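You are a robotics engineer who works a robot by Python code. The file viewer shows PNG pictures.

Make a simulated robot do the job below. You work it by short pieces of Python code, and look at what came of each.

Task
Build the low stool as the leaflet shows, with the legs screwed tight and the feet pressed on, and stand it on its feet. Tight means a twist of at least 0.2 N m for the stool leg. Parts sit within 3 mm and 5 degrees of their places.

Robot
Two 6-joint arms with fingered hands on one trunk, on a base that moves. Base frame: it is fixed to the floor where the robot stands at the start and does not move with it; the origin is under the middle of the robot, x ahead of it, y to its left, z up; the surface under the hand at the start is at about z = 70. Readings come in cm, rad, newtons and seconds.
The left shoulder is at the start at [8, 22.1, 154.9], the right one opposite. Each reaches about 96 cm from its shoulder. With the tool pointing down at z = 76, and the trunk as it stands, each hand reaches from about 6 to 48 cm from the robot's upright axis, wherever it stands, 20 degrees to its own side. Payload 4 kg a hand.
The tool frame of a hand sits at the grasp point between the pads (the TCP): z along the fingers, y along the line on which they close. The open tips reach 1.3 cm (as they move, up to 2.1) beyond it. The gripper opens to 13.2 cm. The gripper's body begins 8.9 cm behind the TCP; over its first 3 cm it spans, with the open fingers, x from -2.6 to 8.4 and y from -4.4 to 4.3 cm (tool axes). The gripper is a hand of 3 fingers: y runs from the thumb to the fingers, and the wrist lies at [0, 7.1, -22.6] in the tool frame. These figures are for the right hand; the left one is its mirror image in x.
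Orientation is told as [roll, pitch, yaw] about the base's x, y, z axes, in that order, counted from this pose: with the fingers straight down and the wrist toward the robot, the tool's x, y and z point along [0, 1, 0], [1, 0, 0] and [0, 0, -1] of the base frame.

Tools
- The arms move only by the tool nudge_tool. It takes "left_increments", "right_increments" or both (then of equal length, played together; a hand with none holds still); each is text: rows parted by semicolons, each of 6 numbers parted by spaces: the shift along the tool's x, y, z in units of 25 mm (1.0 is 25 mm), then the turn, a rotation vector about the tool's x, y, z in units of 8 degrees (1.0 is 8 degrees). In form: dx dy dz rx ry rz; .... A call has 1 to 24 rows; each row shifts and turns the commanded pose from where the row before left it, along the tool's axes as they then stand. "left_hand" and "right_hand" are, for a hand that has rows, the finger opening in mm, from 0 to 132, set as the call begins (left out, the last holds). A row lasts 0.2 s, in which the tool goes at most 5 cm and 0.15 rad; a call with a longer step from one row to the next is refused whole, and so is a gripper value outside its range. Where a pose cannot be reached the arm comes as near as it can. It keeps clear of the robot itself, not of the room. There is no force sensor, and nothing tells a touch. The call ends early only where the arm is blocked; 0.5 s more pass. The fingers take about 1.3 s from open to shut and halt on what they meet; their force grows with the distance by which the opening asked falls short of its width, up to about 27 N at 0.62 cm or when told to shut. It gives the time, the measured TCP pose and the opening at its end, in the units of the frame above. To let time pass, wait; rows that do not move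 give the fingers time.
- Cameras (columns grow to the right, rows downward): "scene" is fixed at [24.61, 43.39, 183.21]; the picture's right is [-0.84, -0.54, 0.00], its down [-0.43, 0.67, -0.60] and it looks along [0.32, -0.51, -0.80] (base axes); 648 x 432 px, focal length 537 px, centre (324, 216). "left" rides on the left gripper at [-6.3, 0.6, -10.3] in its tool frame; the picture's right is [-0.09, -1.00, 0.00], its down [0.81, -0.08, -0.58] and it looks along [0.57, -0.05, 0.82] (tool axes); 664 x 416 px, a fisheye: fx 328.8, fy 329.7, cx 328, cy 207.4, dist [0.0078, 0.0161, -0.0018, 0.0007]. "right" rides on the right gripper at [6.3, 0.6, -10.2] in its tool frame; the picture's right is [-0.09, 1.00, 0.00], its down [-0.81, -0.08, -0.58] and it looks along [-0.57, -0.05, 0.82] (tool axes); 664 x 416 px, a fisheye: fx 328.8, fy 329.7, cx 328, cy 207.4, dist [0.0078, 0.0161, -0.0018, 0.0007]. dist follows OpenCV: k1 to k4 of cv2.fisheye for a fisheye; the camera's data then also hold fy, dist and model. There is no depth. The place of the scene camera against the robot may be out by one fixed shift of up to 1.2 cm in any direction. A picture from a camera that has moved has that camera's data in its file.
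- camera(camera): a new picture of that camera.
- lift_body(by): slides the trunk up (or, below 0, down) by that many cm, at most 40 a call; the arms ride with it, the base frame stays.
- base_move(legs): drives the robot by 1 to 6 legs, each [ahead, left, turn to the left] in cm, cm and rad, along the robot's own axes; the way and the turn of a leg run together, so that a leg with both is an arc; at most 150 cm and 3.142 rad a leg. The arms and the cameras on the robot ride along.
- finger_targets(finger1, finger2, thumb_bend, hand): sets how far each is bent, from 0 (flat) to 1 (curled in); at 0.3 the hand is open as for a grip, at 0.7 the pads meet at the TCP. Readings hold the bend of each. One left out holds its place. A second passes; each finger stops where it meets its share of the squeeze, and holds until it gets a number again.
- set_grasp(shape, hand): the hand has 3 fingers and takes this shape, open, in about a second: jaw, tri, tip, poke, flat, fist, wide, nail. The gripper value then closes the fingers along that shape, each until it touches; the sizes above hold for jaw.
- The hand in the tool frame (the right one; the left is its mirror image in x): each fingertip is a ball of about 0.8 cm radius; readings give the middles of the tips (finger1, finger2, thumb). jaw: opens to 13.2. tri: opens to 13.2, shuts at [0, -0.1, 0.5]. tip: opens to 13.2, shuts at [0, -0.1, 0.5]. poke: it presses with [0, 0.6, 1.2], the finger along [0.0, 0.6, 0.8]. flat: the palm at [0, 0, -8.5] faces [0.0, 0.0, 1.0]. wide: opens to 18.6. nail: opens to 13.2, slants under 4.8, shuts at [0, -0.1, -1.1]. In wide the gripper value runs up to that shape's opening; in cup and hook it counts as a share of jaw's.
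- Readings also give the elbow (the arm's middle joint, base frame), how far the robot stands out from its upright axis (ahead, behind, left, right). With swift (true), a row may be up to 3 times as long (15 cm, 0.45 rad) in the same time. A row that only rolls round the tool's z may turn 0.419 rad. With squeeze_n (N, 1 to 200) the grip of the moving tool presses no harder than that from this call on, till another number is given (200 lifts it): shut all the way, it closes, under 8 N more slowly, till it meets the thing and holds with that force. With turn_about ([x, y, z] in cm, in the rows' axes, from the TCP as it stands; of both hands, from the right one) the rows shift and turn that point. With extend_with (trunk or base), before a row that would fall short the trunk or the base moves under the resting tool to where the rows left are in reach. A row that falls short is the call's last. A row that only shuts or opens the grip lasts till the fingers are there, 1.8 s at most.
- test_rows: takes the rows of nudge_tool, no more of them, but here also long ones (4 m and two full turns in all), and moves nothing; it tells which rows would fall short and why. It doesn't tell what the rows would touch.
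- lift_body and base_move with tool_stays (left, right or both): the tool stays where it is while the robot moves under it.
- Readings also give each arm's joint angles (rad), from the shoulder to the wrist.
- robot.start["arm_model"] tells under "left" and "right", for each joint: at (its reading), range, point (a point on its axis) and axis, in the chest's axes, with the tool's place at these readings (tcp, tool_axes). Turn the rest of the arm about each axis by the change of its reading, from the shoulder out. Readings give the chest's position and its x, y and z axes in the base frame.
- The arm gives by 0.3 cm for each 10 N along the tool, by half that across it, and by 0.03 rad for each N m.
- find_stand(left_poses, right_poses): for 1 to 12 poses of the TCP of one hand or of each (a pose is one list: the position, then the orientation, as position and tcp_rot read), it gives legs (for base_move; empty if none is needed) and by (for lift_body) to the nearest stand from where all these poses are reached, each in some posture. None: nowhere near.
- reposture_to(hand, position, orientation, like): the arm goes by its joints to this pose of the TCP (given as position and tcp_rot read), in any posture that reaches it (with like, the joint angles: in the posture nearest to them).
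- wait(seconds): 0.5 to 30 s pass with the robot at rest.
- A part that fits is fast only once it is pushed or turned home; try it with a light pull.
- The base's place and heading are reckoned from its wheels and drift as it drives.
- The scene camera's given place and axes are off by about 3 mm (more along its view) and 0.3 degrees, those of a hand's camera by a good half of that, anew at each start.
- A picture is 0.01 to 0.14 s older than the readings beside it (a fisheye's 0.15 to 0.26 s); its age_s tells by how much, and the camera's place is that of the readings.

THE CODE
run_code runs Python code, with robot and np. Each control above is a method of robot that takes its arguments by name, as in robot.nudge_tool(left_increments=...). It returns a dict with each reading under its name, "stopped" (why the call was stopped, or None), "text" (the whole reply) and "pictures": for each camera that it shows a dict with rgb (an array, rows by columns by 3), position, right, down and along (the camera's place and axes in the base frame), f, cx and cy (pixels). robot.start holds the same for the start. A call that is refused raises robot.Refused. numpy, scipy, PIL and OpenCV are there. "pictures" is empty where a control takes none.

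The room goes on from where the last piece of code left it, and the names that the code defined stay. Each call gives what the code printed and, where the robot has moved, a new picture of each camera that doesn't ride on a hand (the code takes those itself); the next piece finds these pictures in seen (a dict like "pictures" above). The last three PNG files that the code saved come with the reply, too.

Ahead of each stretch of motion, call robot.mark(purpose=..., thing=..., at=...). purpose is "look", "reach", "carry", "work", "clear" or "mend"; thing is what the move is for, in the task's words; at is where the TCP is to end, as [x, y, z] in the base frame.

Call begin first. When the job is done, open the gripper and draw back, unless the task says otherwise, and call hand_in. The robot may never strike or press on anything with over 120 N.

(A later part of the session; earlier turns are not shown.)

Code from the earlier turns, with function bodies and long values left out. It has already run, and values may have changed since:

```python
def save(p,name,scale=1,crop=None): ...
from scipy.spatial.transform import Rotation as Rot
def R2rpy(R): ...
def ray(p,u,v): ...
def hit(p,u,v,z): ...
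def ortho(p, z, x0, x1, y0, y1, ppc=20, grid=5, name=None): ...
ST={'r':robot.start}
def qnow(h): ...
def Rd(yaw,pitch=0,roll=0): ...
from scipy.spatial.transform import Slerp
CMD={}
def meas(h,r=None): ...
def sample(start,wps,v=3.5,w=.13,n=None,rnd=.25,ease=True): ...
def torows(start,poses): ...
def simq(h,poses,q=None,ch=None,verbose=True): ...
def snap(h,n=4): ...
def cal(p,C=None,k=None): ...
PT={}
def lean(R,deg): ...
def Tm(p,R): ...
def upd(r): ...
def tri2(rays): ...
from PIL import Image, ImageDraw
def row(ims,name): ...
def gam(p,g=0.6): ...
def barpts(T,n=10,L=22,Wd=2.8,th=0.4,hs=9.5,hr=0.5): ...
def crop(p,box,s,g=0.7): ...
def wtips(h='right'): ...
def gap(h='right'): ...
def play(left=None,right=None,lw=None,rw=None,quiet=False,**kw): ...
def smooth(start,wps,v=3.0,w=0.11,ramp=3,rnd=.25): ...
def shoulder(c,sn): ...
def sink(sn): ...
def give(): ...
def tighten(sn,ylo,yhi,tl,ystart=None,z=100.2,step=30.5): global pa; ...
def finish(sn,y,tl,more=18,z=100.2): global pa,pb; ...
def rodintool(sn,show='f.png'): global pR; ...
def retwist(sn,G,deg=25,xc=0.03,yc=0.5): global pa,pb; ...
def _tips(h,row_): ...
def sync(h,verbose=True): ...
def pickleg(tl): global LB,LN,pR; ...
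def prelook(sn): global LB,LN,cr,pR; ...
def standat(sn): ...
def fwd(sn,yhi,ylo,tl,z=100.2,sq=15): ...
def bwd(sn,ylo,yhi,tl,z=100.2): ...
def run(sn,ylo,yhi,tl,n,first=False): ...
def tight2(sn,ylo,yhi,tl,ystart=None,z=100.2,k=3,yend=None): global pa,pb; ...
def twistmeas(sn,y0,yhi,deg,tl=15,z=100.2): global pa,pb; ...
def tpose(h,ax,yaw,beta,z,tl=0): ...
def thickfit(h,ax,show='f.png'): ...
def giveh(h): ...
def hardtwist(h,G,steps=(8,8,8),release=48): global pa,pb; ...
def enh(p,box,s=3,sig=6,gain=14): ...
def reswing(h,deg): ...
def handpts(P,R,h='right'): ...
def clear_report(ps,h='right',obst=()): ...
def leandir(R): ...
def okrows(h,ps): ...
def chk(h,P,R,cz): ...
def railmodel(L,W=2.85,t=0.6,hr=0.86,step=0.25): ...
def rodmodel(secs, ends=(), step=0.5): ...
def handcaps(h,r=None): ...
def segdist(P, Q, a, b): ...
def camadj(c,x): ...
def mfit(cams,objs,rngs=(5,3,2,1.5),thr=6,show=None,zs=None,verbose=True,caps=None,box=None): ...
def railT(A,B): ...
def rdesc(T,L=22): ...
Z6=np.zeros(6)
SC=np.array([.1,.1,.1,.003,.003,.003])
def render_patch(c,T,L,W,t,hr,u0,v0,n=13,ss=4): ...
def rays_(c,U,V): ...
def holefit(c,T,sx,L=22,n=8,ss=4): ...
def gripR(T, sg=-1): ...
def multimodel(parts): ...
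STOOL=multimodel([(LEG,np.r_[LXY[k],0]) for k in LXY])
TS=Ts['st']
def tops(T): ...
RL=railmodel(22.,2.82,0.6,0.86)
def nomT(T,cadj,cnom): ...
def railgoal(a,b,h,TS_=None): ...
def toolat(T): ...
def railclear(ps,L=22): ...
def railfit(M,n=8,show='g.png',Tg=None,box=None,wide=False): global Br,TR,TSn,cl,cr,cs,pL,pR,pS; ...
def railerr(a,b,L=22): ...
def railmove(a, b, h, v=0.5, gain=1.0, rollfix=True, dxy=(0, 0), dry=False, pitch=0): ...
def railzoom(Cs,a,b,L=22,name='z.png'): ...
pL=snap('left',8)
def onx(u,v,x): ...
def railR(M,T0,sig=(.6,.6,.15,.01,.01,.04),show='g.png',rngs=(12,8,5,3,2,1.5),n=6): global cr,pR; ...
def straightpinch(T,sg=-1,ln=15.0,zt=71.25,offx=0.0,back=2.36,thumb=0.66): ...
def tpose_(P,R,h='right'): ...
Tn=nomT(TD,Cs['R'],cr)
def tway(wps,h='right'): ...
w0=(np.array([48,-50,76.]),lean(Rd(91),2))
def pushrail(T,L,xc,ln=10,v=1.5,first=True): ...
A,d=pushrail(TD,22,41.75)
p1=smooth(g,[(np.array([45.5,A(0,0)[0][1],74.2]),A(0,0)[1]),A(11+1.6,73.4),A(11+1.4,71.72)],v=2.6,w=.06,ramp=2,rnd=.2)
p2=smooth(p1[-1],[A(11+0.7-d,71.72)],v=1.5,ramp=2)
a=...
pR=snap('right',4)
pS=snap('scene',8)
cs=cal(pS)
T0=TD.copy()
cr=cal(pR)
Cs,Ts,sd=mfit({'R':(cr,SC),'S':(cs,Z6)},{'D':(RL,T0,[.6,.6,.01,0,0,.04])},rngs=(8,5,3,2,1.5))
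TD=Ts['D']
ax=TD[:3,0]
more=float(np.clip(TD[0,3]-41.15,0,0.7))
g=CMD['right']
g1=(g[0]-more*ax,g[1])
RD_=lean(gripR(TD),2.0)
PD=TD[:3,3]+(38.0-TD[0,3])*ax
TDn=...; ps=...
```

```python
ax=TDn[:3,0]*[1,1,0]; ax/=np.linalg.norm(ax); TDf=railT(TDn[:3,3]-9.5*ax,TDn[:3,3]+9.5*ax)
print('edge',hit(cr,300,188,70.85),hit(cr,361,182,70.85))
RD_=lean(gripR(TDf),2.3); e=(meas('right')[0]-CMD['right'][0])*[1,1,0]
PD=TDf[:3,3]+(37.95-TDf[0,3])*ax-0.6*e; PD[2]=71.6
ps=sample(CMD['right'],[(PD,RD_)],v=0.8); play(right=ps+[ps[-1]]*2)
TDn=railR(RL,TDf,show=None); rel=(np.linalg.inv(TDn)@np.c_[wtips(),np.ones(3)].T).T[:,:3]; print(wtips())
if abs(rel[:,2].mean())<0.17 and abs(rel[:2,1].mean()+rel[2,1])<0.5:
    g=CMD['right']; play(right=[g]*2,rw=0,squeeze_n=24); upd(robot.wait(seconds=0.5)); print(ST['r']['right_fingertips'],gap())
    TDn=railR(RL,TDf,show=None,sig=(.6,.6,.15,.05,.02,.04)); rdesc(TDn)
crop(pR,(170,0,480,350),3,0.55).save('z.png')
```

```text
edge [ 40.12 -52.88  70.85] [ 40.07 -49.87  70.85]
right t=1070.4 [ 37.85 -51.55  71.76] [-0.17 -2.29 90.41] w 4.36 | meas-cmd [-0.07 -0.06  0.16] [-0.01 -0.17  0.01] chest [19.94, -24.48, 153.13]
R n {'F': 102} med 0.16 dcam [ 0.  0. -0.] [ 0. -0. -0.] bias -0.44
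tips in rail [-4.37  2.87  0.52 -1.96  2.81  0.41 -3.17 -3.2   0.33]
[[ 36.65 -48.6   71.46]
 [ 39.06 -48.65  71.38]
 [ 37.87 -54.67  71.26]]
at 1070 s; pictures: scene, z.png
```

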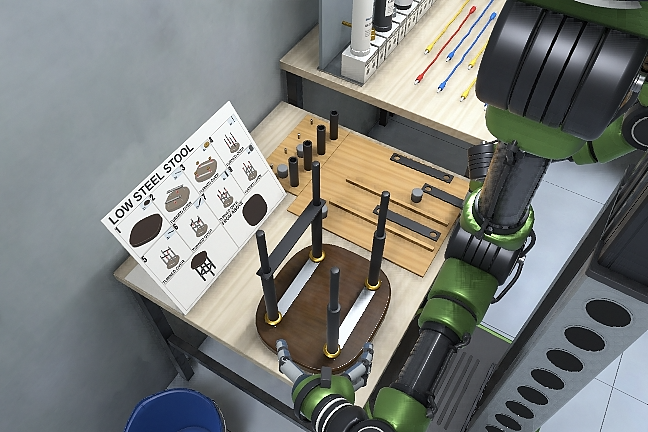

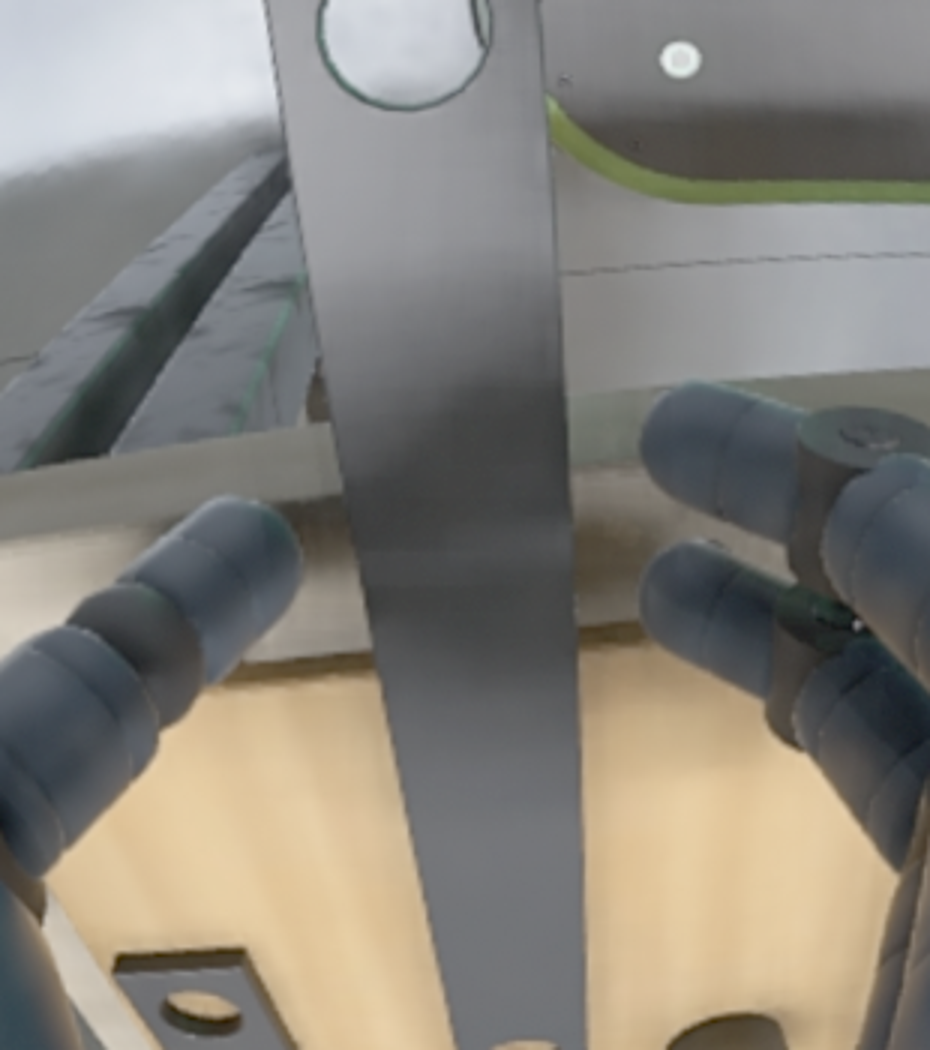

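```python
g=CMD['right']; G=(g[0]+[0.1,0.15,-0.42],lean(g[1],-0.6)); ps=sample(g,[G],v=0.3); play(right=ps+[ps[-1]]*2); upd(robot.wait(seconds=0.5))
TDn=railR(RL,TDf,show=None); rdesc(TDn); rel=(np.linalg.inv(TDn)@np.c_[wtips(),np.ones(3)].T).T[:,:3]; print(wtips())
if abs(rel[:,2].mean())<0.2 and abs(rel[:2,1].mean()+rel[2,1])<0.5:
    g=CMD['right']; play(right=[g]*2,rw=0,squeeze_n=24); upd(robot.wait(seconds=0.5)); print(ST['r']['right_fingertips'],gap())
    TDn=railR(RL,TDf,show=None,sig=(.6,.6,.15,.05,.02,.04)); rdesc(TDn)
crop(pR,(170,0,480,350),3,0.55).save('z.png')
```

```text
right t=1071.6 [ 37.93 -51.37  71.54] [ 0.06 -1.32 90.3 ] w 4.35 | meas-cmd [-0.09 -0.03  0.36] [-0.38  0.05 -0.1 ] chest [19.84, -24.48, 153.1]
R n {'F': 98} med 0.19 dcam [ 0. -0.  0.] [ 0. -0. -0.] bias -0.41
tips in rail [-4.38  3.09  0.08 -1.98  3.01 -0.04 -3.26 -2.89 -0.04]
holes [ 31.64 -51.57  71.1 ] [ 50.64 -51.44  71.23] mid [ 41.14 -51.51  71.16] yaw 0.39 pitch 0.40 roll 0.22
[[ 36.74 -48.45  71.22]
 [ 39.15 -48.51  71.13]
 [ 37.9  -54.42  71.09]]
right t=1073.9 [ 37.95 -51.45  71.47] [ 0.   -1.38 90.41] w 2.42 | meas-cmd [-0.07 -0.11  0.29] [-0.32 -0.    0.02] chest [19.87, -24.53, 153.09]
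[[1.21, 1.75, 0.48], [-1.22, 1.86, 0.53], [0.02, -2.09, 0.31]] 3.899878203226352
R n {'F': 93} med 0.13 dcam [ 0.  0. -0.] [-0. -0.  0.] bias -0.43
tips in rail [-4.29  1.77  0.01 -1.86  1.87 -0.06 -3.12 -2.08  0.07]
holes [ 31.54 -51.52  70.99] [ 50.54 -51.3   71.17] mid [ 41.04 -51.41  71.08] yaw 0.67 pitch 0.54 roll -0.00
at 1074 s; pictures: scene, z.png
```

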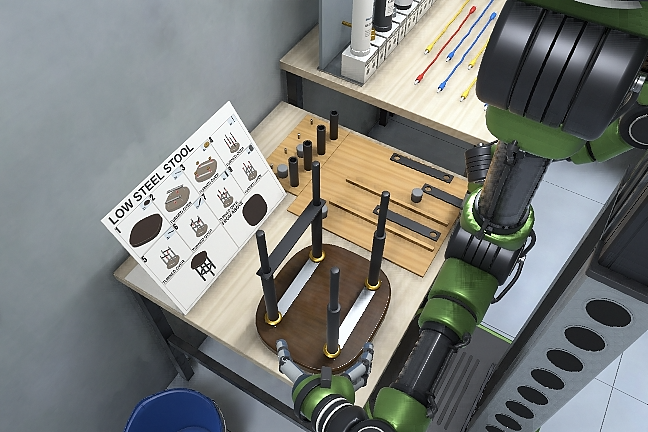

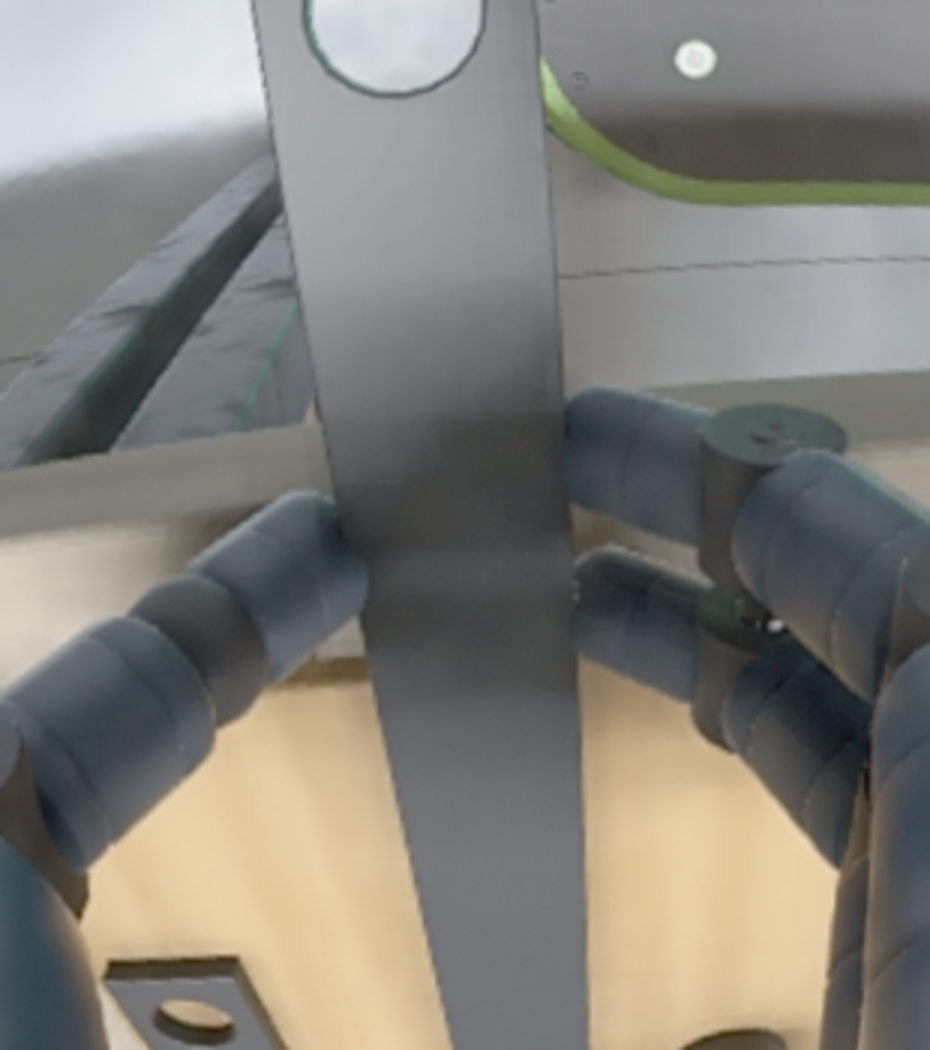

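```python
robot.mark(purpose='carry',thing='long rail',at=[45.5,-40.2,72.8])
Br=np.linalg.inv(Tm(*meas('right')))@TDn
g=CMD['right']; R1=Rot.from_rotvec(-np.radians(3.5)*TDn[:3,1]).as_matrix()@g[1]
ps=sample(g,[(g[0]+[0,0,1.5],R1),(g[0]+[1.5,0,2.8],R1)],v=0.8,w=.03); play(right=ps+[ps[-1]]); print(ST['r']['right_fingertips'],gap())
T0=Tm(*meas('right'))@Br; T0[:3,:3]=T0[:3,:3]@Rot.from_euler('y',3,degrees=True).as_matrix()
TDn=railR(RL,T0,sig=(.3,.3,.3,.05,.1,.02),n=3); rdesc(TDn)
```

```text
right t=1076.1 [ 39.49 -51.42  73.9 ] [-3.27 -1.89 90.3 ] w 2.43 | meas-cmd [-0.03 -0.08 -0.08] [ 0.18  0.24 -0.19] chest [19.91, -24.47, 152.96]
[[1.21, 1.75, 0.48], [-1.22, 1.86, 0.53], [0.02, -2.09, 0.31]] 3.899878203226352
R n {'F': 97} med 0.17 dcam [ 0.  0. -0.] [-0.  0.  0.] bias -0.49
tips in rail [-4.26  1.94 -0.24 -1.83  2.02 -0.08 -3.13 -1.92 -0.16]
holes [ 33.1  -51.68  73.84] [ 52.09 -51.37  73.27] mid [ 42.6  -51.53  73.56] yaw 0.95 pitch -1.72 roll -0.98
at 1076 s; pictures: scene, g.png
```

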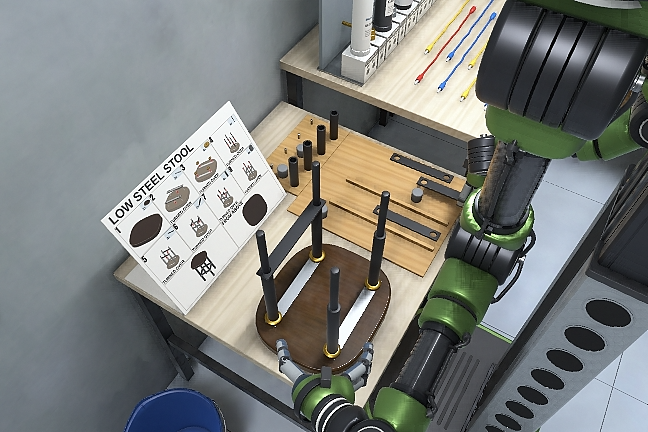

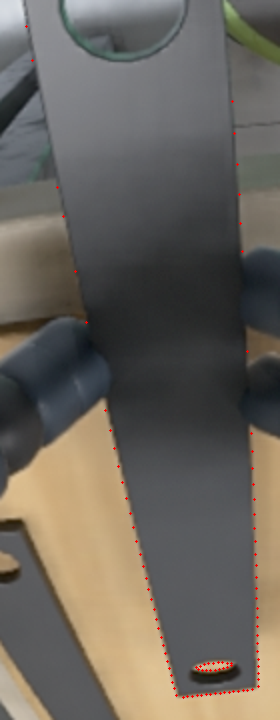

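```python
Br=np.linalg.inv(Tm(*meas('right')))@TDn
def railpose(c,yaw,pitch=0): return Tm(np.array(c,float),Rot.from_euler('z',yaw,degrees=True).as_matrix()@Rot.from_euler('y',-pitch,degrees=True).as_matrix())
W=[toolat(railpose((43.2,-50.3,76.0),4,2.0)),toolat(railpose((46.3,-41,76.2),55,2.5)),toolat(railpose((46.3,-37.1,74.3),91.7,2.5)),toolat(railpose((46.3,-37.1,73.1),91.7,2.2))]
ps=smooth(CMD['right'],W,v=1.8,w=.11,ramp=2,rnd=.3); print(len(ps))
def f1clear(ps,L=22):
    best=9e9
    for P,R in ps:
        X=barpts(Tm(P,R)@Br,L=L,th=.6)[[0,1,2,3,14,15,16,17]]; X=np.concatenate([X[:4]+t*(X[4:]-X[:4]) for t in np.linspace(0,1,45)]); X=np.r_[X,handpts(P,R)[:5]]
        best=min(best,np.hypot(np.clip(np.hypot(*(X[:,:2]-PT['f1'][:2]).T)-1.45,0,None),np.clip(X[:,2]-73.85,0,None)).min())
    return best
print('f1',f1clear(ps))
if okrows('right',ps) and f1clear(ps)>1.0:
    play(right=ps+[ps[-1]]); print(ST['r']['right_fingertips'],gap())
    TDn=railR(RL,Tm(*meas('right'))@Br,sig=(.3,.3,.3,.05,.1,.02),n=3); rdesc(TDn); save(gam(pR,.6),'r.png',2)
```

```text
18
f1 1.209724477895141
right t=1080.2 [ 46.18 -40.31  73.36] [  -7.16   -2.86 -178.76] w 2.36 | meas-cmd [-0.06 -0.08  0.13] [-0.01 -0.05  0.02] chest [19.94, -24.46, 152.96]
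[[1.21, 1.76, 0.53], [-1.22, 1.86, 0.53], [0.06, -2.16, 0.33]] 3.9750345910444604
R n {'F': 44} med 0.16 dcam [-0. -0.  0.] [ 0. -0.  0.] bias -0.09
tips in rail [-4.31  1.92 -0.65 -1.9   1.95 -0.38 -3.29 -2.03 -0.46]
holes [ 46.57 -46.59  73.32] [ 45.72 -27.61  73.6 ] mid [ 46.15 -37.1   73.46] yaw 92.57 pitch 0.84 roll 0.80
at 1080 s; pictures: scene, g.png, r.png
```

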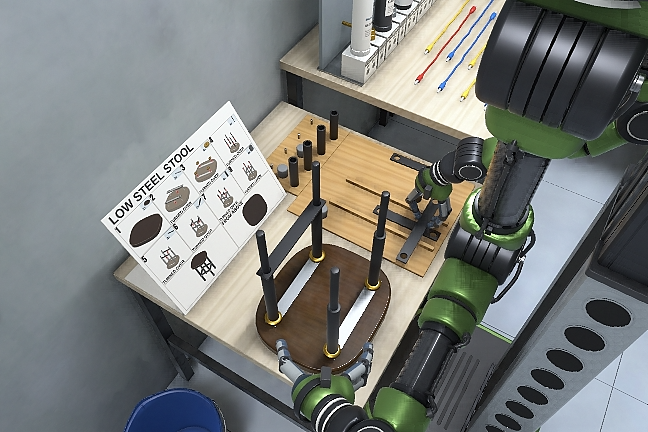

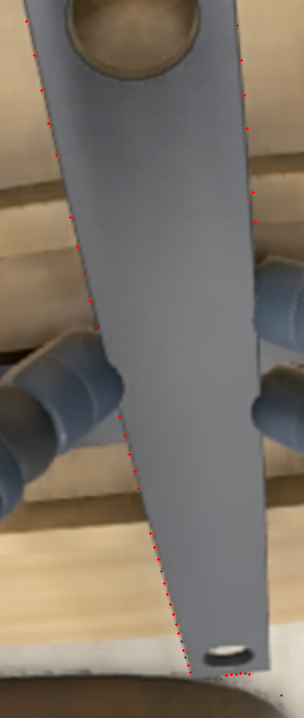

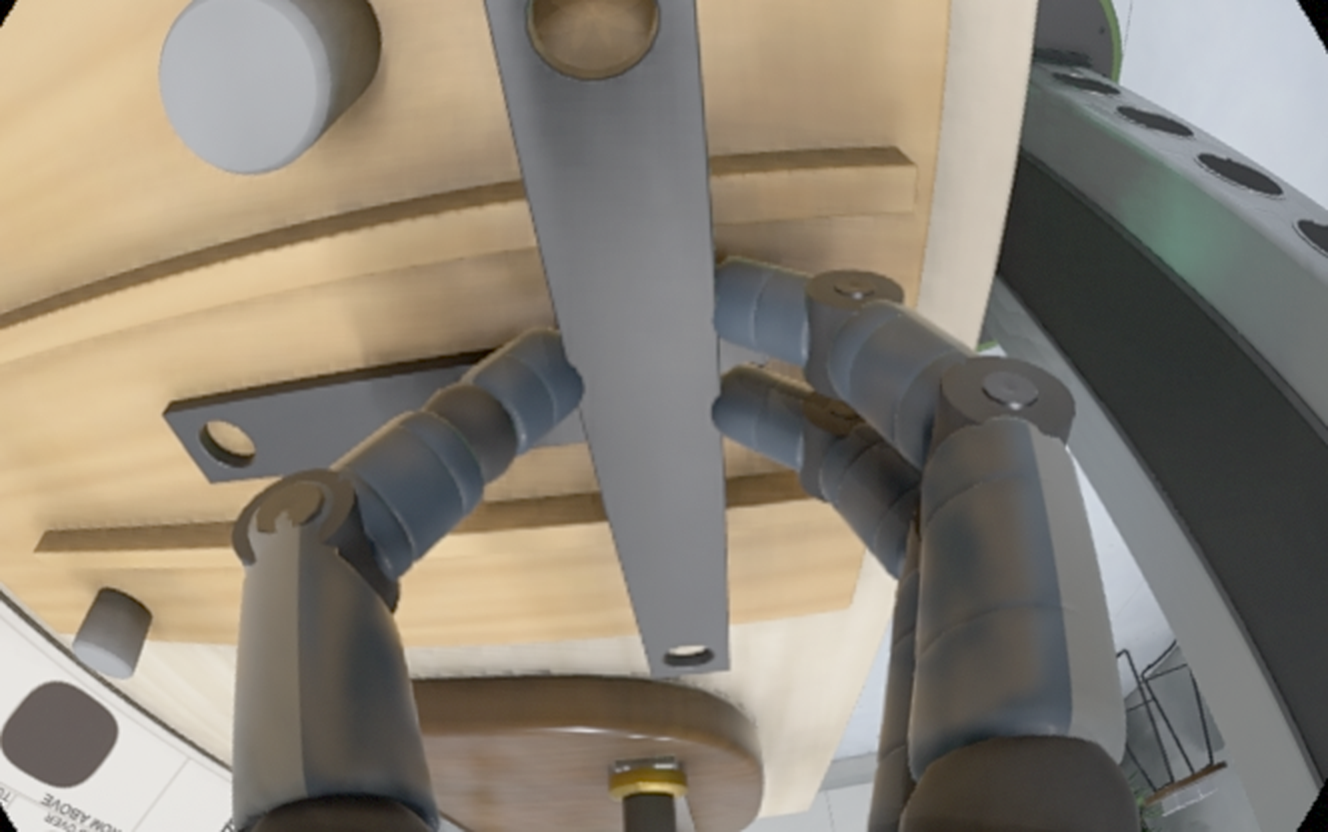

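```python
g=CMD['right']; print(wtips()); dzz=wtips()[:,2].mean()-72.3
ps=sample(g,[(g[0]+[0,0,-dzz],g[1])],v=0.4); play(right=ps+[ps[-1]]); print(wtips())
robot.mark(purpose='reach',thing='long rail',at=[46.2,-37.0,72.8])
g=CMD['right']; Rg=lean(Rd(181.9),2.3); Rg=Rot.from_rotvec(np.radians(-2.0)*np.array([1,0,0])).as_matrix()@Rg; print(np.degrees(R2rpy(Rg)))
ps=[g,g]+sample(g,[(g[0]+[0,0.8,0.4],Slerp([0,1],Rot.from_matrix([g[1],Rg]))(.4).as_matrix()),(np.array([46.15,-37.1,72.95]),Rg)],v=1.0,w=.05); play(right=ps+[ps[-1]],rw=40); upd(robot.wait(seconds=0.5))
TDn=railR(RL,railpose((46.15,-37.1,72.3),92.3),sig=(.4,.4,.2,.005,.005,.03)); rdesc(TDn); print(wtips()); save(gam(pR,.6),'r.png',2)
```

```text
[[ 44.41 -41.48  72.77]
 [ 44.28 -39.07  73.08]
 [ 48.32 -40.28  72.92]]
right t=1081.1 [ 46.3  -40.18  72.83] [  -7.22   -2.75 -178.82] w 2.39 | meas-cmd [0.06 0.05 0.22] [ 0.05 -0.16 -0.04] chest [19.89, -24.47, 152.97]
[[ 44.53 -41.35  72.24]
 [ 44.4  -38.94  72.55]
 [ 48.44 -40.15  72.39]]
[   2.     -2.36 -178.18]
right t=1084.0 [ 46.3  -37.12  72.89] [   2.12   -2.06 -178.25] w 4.15 | meas-cmd [ 0.15 -0.02 -0.06] [-0.11 -0.31 -0.06] chest [19.93, -24.44, 152.96]
R n {'F': 100} med 0.20 dcam [ 0. -0.  0.] [ 0.  0. -0.] bias -0.38
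tips in rail [-1.22  2.64 -0.01  1.17  2.62 -0.08  0.13 -3.23 -0.09]
holes [ 46.15 -46.71  72.38] [ 46.06 -27.71  72.6 ] mid [ 46.1  -37.21  72.49] yaw 90.28 pitch 0.66 roll -0.02
[[ 43.47 -38.44  72.47]
 [ 43.48 -36.05  72.43]
 [ 49.33 -37.06  72.4 ]]
at 1084 s; pictures: scene, g.png, r.png
```

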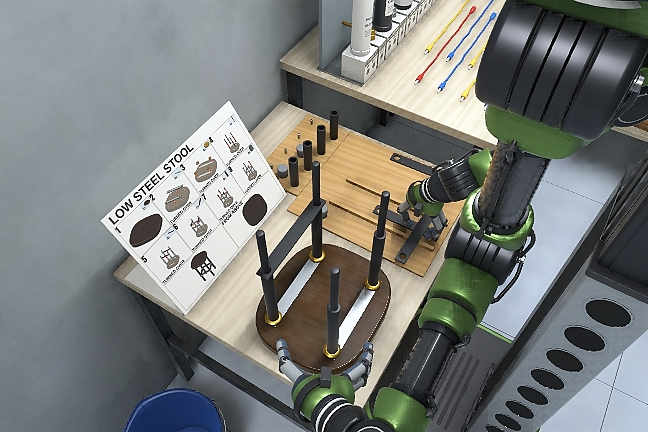

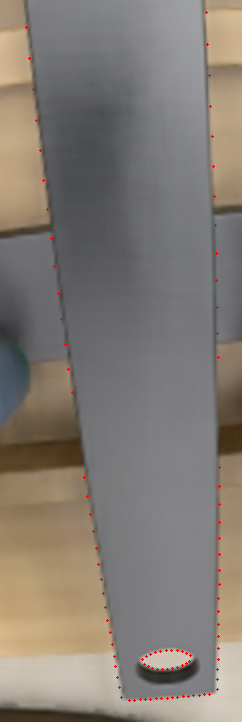

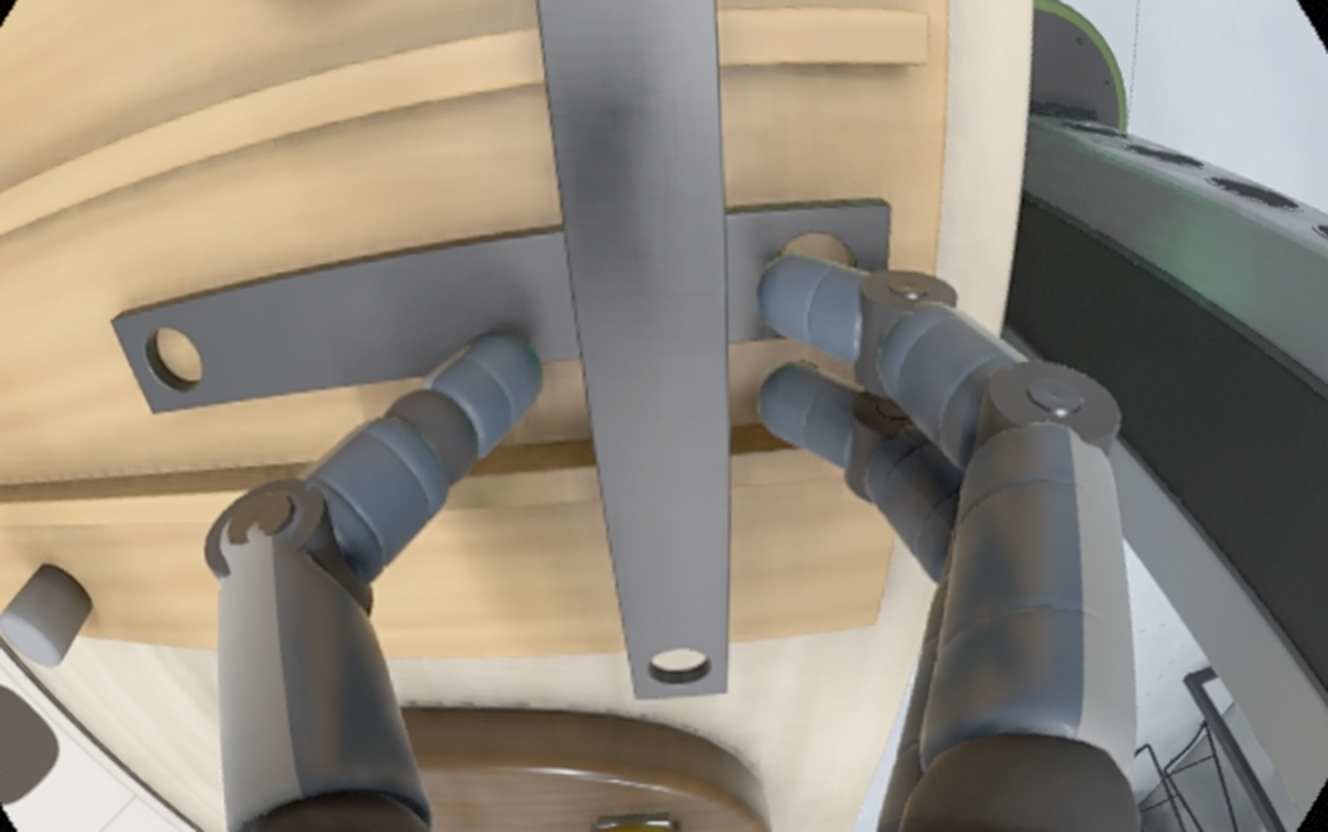

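```python
g=CMD['right']; G=(g[0]+[-0.28,0.25,0.03],Rot.from_euler('z',-1.3,degrees=True).as_matrix()@g[1]); play(right=[G]*3,rw=0,squeeze_n=18); upd(robot.wait(seconds=0.5)); print(ST['r']['right_fingertips'],gap())
TDn=railR(RL,TDn,sig=(.4,.4,.2,.02,.01,.03),show=None); rdesc(TDn); Br=np.linalg.inv(Tm(*meas('right')))@TDn
G=toolat(railgoal('s1','s3',1.9)); print(G[0],np.degrees(R2rpy(G[1]))); g=CMD['right']
ps=smooth(g,[(g[0]+[1,0,5],g[1]),(np.array([51,-34,103.]),G[1]),(np.array([50.5,-26,112.]),G[1]),(G[0]+[0,-4,2],G[1]),G],v=2.9,w=.08,ramp=4,rnd=.4)
print(len(ps),'clear',railclear(ps[:-5]),railclear(ps)); simq('right',ps); ok=okrows('right',ps); print(ok)
```

```text
right t=1085.7 [ 46.08 -36.97  73.1 ] [   2.18   -2.23 -179.39] w 2.38 | meas-cmd [ 0.21 -0.12  0.12] [-0.18 -0.13  0.1 ] chest [19.9, -24.45, 152.96]
[[1.2, 1.82, 0.56], [-1.21, 1.78, 0.57], [0.05, -2.13, 0.28]] 3.9403204184431497
R n {'F': 87} med 0.13 dcam [ 0.  0. -0.] [-0.  0.  0.] bias -0.42
tips in rail [-0.87  1.88  0.12  1.54  1.84 -0.01  0.29 -2.08  0.17]
holes [ 46.16 -46.75  72.33] [ 45.97 -27.75  72.5 ] mid [ 46.06 -37.25  72.42] yaw 90.59 pitch 0.53 roll -0.19
[ 48.01  -6.56 109.04] [   2.77   -2.42 -177.72]
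26 clear 1.980843085152926 1.7405279400520752
right 26 rows; err 0.00 margin (0.131, 'row', 21, 'joint', 4) max dq 0.10 q [-1.23  0.22  1.9  -0.64 -1.82 -2.23]
True
at 1086 s; pictures: scene
```

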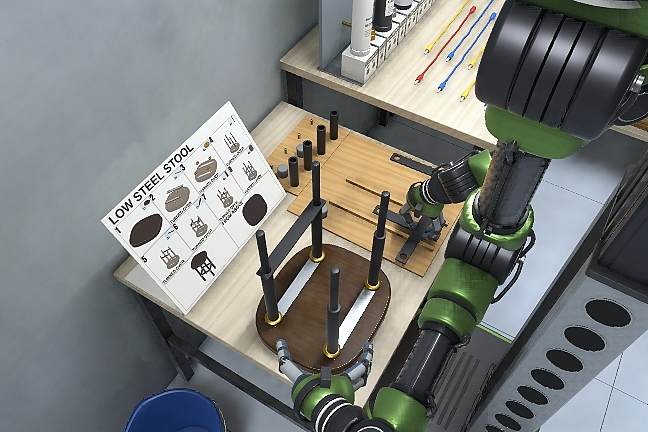

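```python
low=sample(ps[-1],[(G[0]+[0,0,-15],G[1])],v=3); print(ST['r']['left_elbow']); ok2=okrows('right',ps[::3]+[ps[-1]]+low); print(ok2)
robot.mark(purpose='carry',thing='long rail',at=[48.0,-6.6,94.3])
play(right=ps[:3]); print(ST['r']['right_fingertips'],gap())
TDn=railR(RL,Tm(*meas('right'))@Br,sig=(.2,.2,.2,.05,.03,.02),n=3,show=None); rdesc(TDn); crop(pR,(170,0,480,360),3,0.55).save('z.png')
```

```text
[28.18, -8.72, 115.87]
True
right t=1087.3 [ 46.75 -36.95  76.32] [   2.06   -2.23 -179.34] w 2.43 | meas-cmd [ 0.21 -0.11 -0.02] [-0.06 -0.13  0.14] chest [19.94, -24.46, 152.96]
[[1.2, 1.82, 0.56], [-1.21, 1.78, 0.57], [0.05, -2.13, 0.28]] 3.9403204184431497
R n {'F': 61} med 0.27 dcam [ 0.  0. -0.] [-0. -0.  0.] bias 0.43
tips in rail [-0.53  1.89  0.52  1.87  1.84  0.34  0.62 -2.07  0.65]
holes [ 46.93 -47.11  75.02] [ 46.65 -28.12  75.65] mid [ 46.79 -37.61  75.33] yaw 90.85 pitch 1.88 roll 1.20
at 1087 s; pictures: scene, z.png
```

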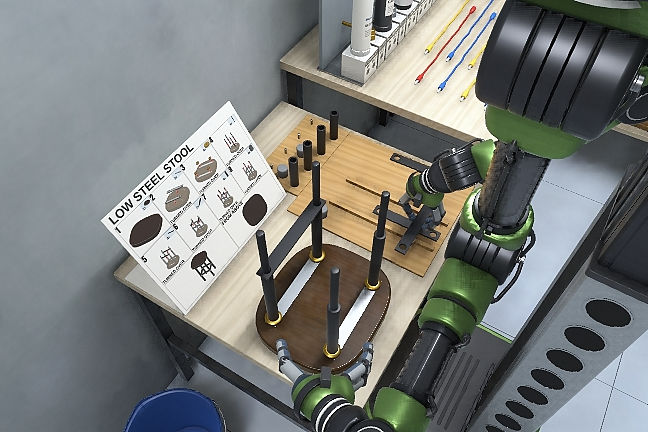

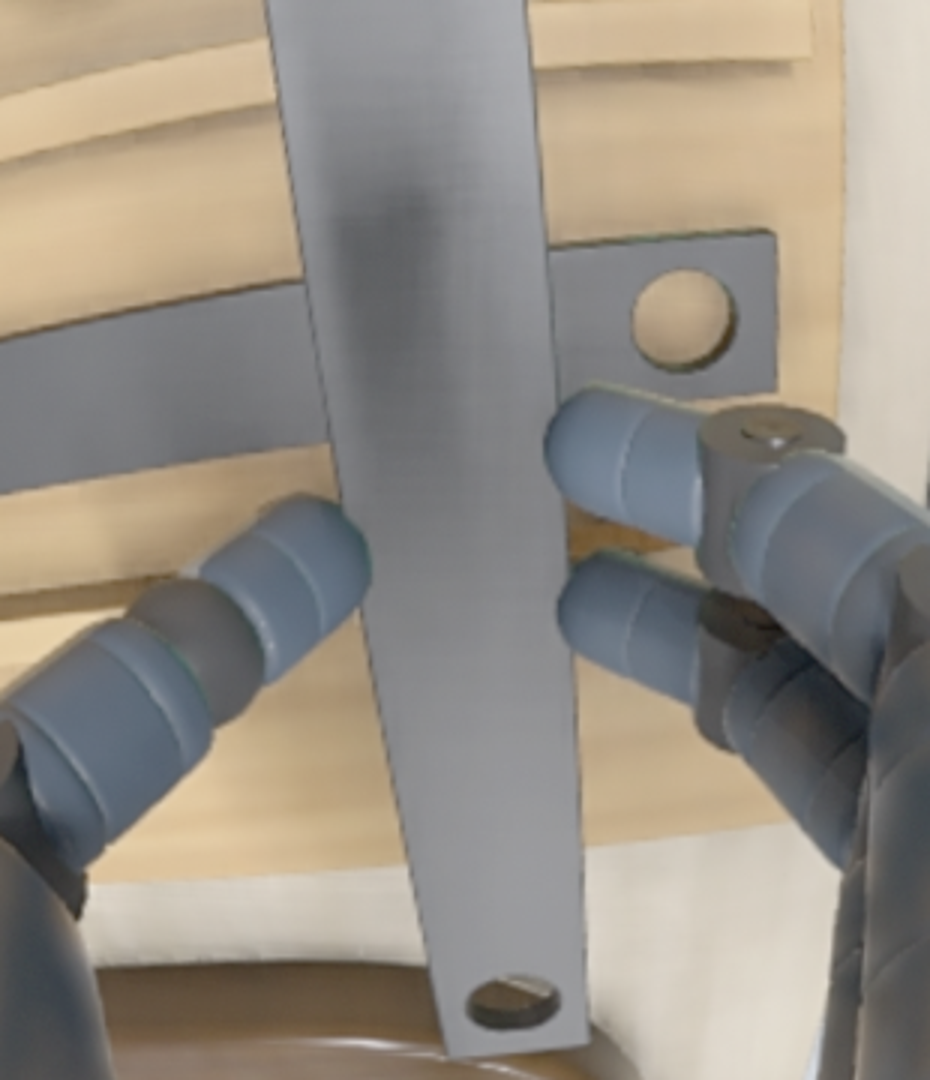

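```python
play(right=ps[3:]); upd(robot.wait(seconds=0.5)); print(ST['r']['right_fingertips'],gap())
Cs,sd=railfit(RL,wide=True,n=10); railerr('s1','s3'); save(gam(pL,.7),'l.png',2)
```

```text
right t=1093.0 [ 48.01  -6.53 109.12] [   2.86   -2.64 -177.96] w 0.01 | meas-cmd [0.   0.03 0.08] [-0.1   0.21 -0.24] chest [20.03, -24.17, 153.2]
[[1.31, 0.14, 0.41], [-1.14, 0.13, 0.44], [-0.07, -0.22, 0.22]] 0.4099390198553926
R n {'st': 133, 'F': 11} med 0.15 dcam [-0.19  0.08 -0.07] [0.04 0.1  0.22] bias 0.04
L n {'st': 454, 'F': 19} med 0.17 dcam [-0.06  0.09 -0.25] [-0.09  0.13 -0.2 ] bias -0.17
S n {'st': 439, 'F': 5} med 0.21 dcam [0. 0. 0.] [-0. -0.  0.] bias -0.10
s1 [-0.16 -0.33  2.19] s3 [ 0.33 -0.31  2.15] roll -22.0 tips [-0.63  0.25 -0.15  1.81  0.35 -0.26  0.76 -0.11 -0.17]
at 1093 s; pictures: scene, g.png, l.png
```

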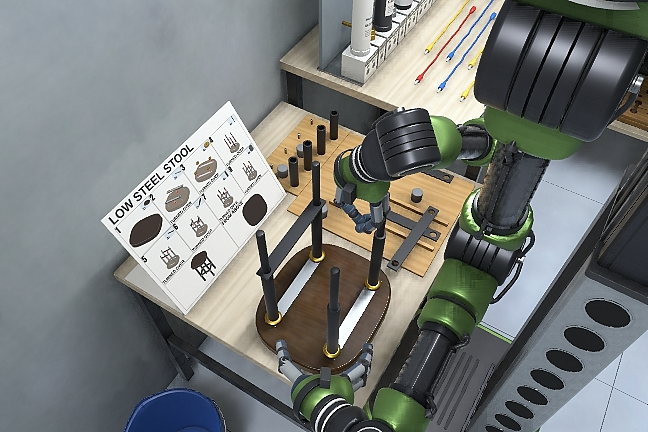

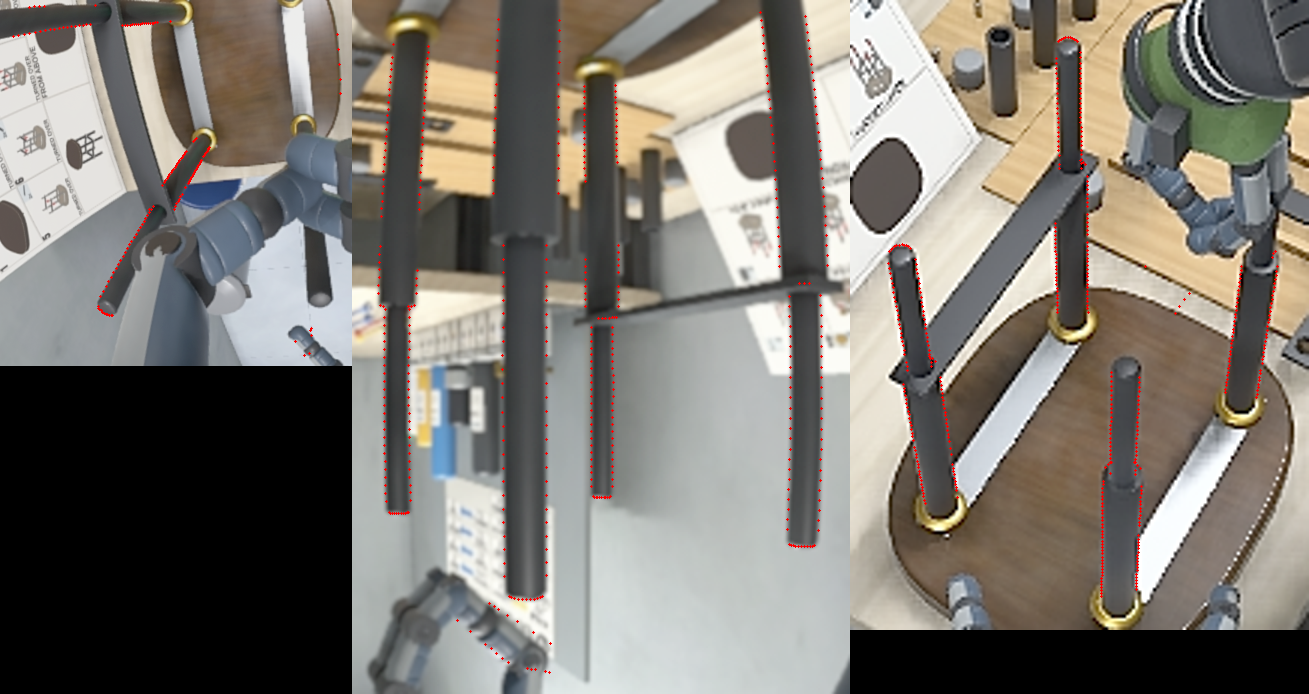

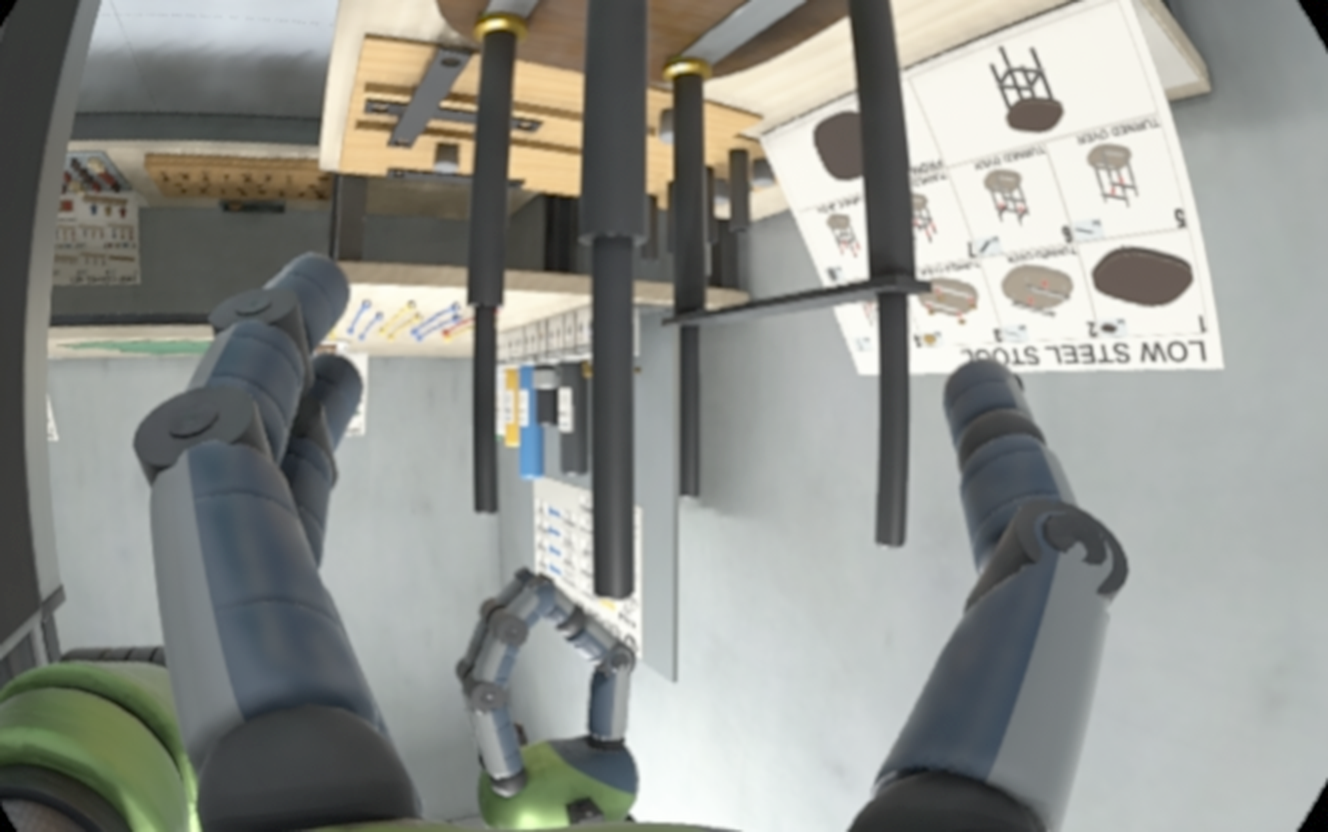

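```python
pS=snap('scene',12); cs=cal(pS); pL=snap('left',12); cl=cal(pL)
Cs,Ts,sd=mfit({'L':(cl,SC*1.5),'S':(cs,Z6)},{'st':(STOOL,TS,[.1,.1,.1,.001,.001,.005])}); cl=Cs['L']
a=Image.fromarray(ortho(gam(cs,0.9),72,36,62,-52,-18,ppc=25)); b=Image.fromarray(ortho(gam(cl,0.9),72,36,62,-52,-18,ppc=25)); row([a,b],'o.png')
A=tri2([(cs['position'],ray(cs,394.7,263.7)),(cl['position'],ray(cl,226,30))]) if False else None
row([crop(pS,(375,195,445,280),9,.8),crop(pL,(175,10,265,90),9,.8)],'z.png')
```

```text
L n {'st': 453} med 0.16 dcam [-0.06  0.11 -0.26] [-0.09  0.14 -0.19] bias -0.17
S n {'st': 451} med 0.21 dcam [ 0. -0.  0.] [ 0. -0.  0.] bias -0.10
at 1093 s; pictures: o.png, z.png
```

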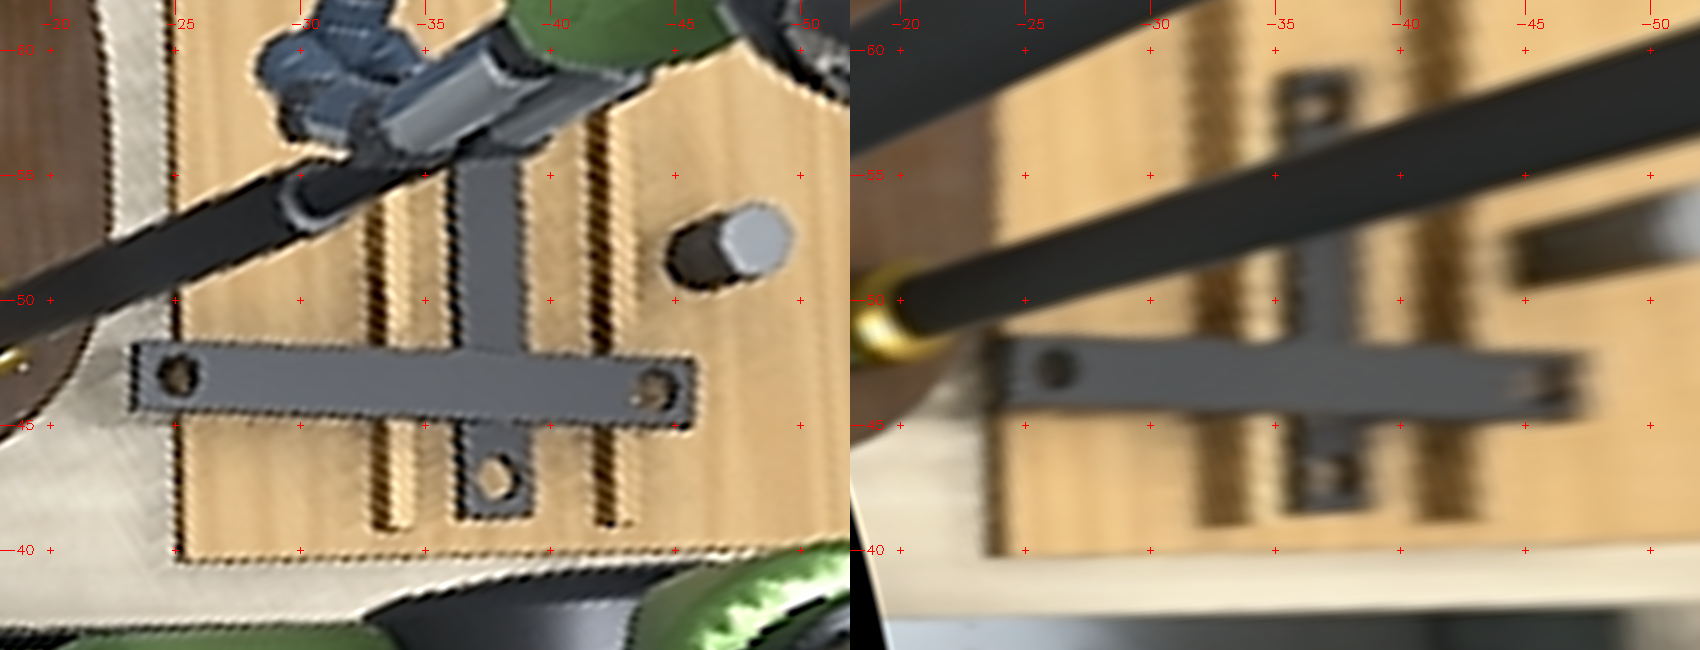

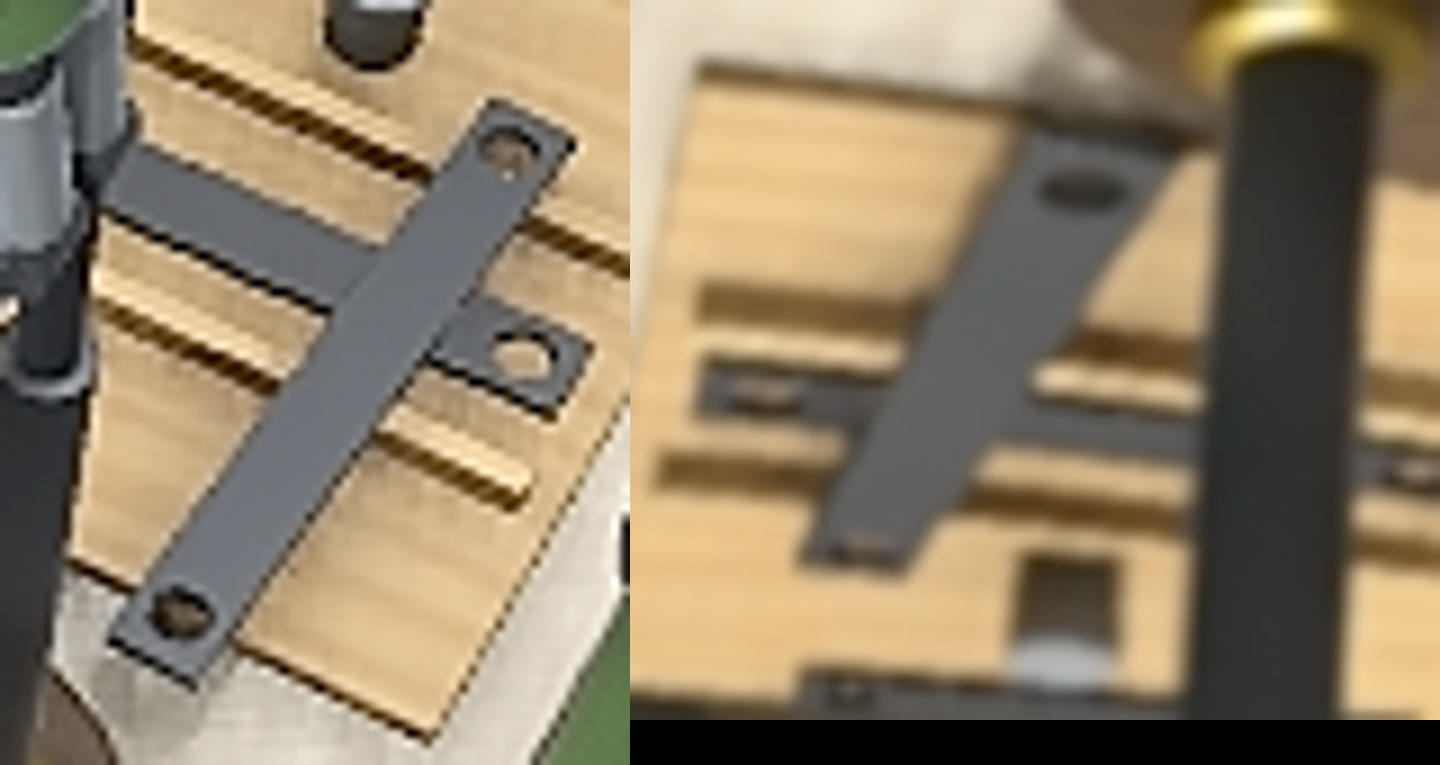

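```python
Cs,Ts,sd=mfit({'L':(cl,Z6),'S':(cs,Z6)},{'D':(RL,railT(np.array([46.2,-43.8,72.35]),[46.8,-24.8,72.35]),[.5,.5,.1,.005,.01,.03])}); TD=Ts['D']; rdesc(TD)
Rg=lean(gripR(railT(TD[:3,3]-TD[:3,0]*[1,1,0],TD[:3,3]+TD[:3,0]*[1,1,0])),2.6); PD=TD[:3,3]+(-37.3-TD[1,3])*TD[:3,0]; PD[2]=72.7
robot.mark(purpose='mend',thing='long rail',at=[float(v) for v in PD])
g=CMD['right']; ps=smooth(g,[(g[0]+[0.5,-4,1.5],g[1]),(np.array([50,-27,110.]),Rg),(np.array([49,-36,96.]),Rg),(PD+[0,0,2.2],Rg)],v=3.6,ramp=2,rnd=.4)
clear_report(ps,'right',[(k,v,106.5) for k,v in tops(TS).items()])
if okrows('right',ps):
    play(right=ps+[ps[-1]],rw=42); upd(robot.wait(seconds=0.5)); TDn=railR(RL,TD,sig=(.4,.4,.2,.005,.005,.03)); rdesc(TDn); save(gam(pR,.6),'r.png',1.5)
```

```text
L n {'D': 103} med 0.25 dcam [-0. -0. -0.] [ 0. -0. -0.] bias 0.15
S n {'D': 125} med 0.16 dcam [-0. -0.  0.] [ 0. -0. -0.] bias 0.08
holes [ 46.2  -43.62  72.53] [ 46.85 -24.63  72.39] mid [ 46.52 -34.13  72.46] yaw 88.03 pitch -0.43 roll 0.01
hand box [ 35.03 -45.78  73.4 ] [ 56.4   -1.88 134.5 ]
   s1 2.4   s2 10.8   s3 10.4   s4 14.7
right t=1098.7 [ 46.43 -37.37  74.83] [  0.11  -2.58 178.3 ] w 4.33 | meas-cmd [ 0.02 -0.07 -0.07] [-0.12 -0.02  0.28] chest [19.93, -24.3, 153.16]
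R n {'F': 13} med 1.00 dcam [0. 0. 0.] [0. 0. 0.] bias 0.00
tips in rail [-4.41  2.87  1.93 -2.09  2.89  2.07 -3.17 -3.07  1.81]
holes [ 46.2  -43.62  72.53] [ 46.85 -24.63  72.39] mid [ 46.52 -34.13  72.46] yaw 88.03 pitch -0.43 roll 0.01
at 1099 s; pictures: scene, g.png, r.png
```

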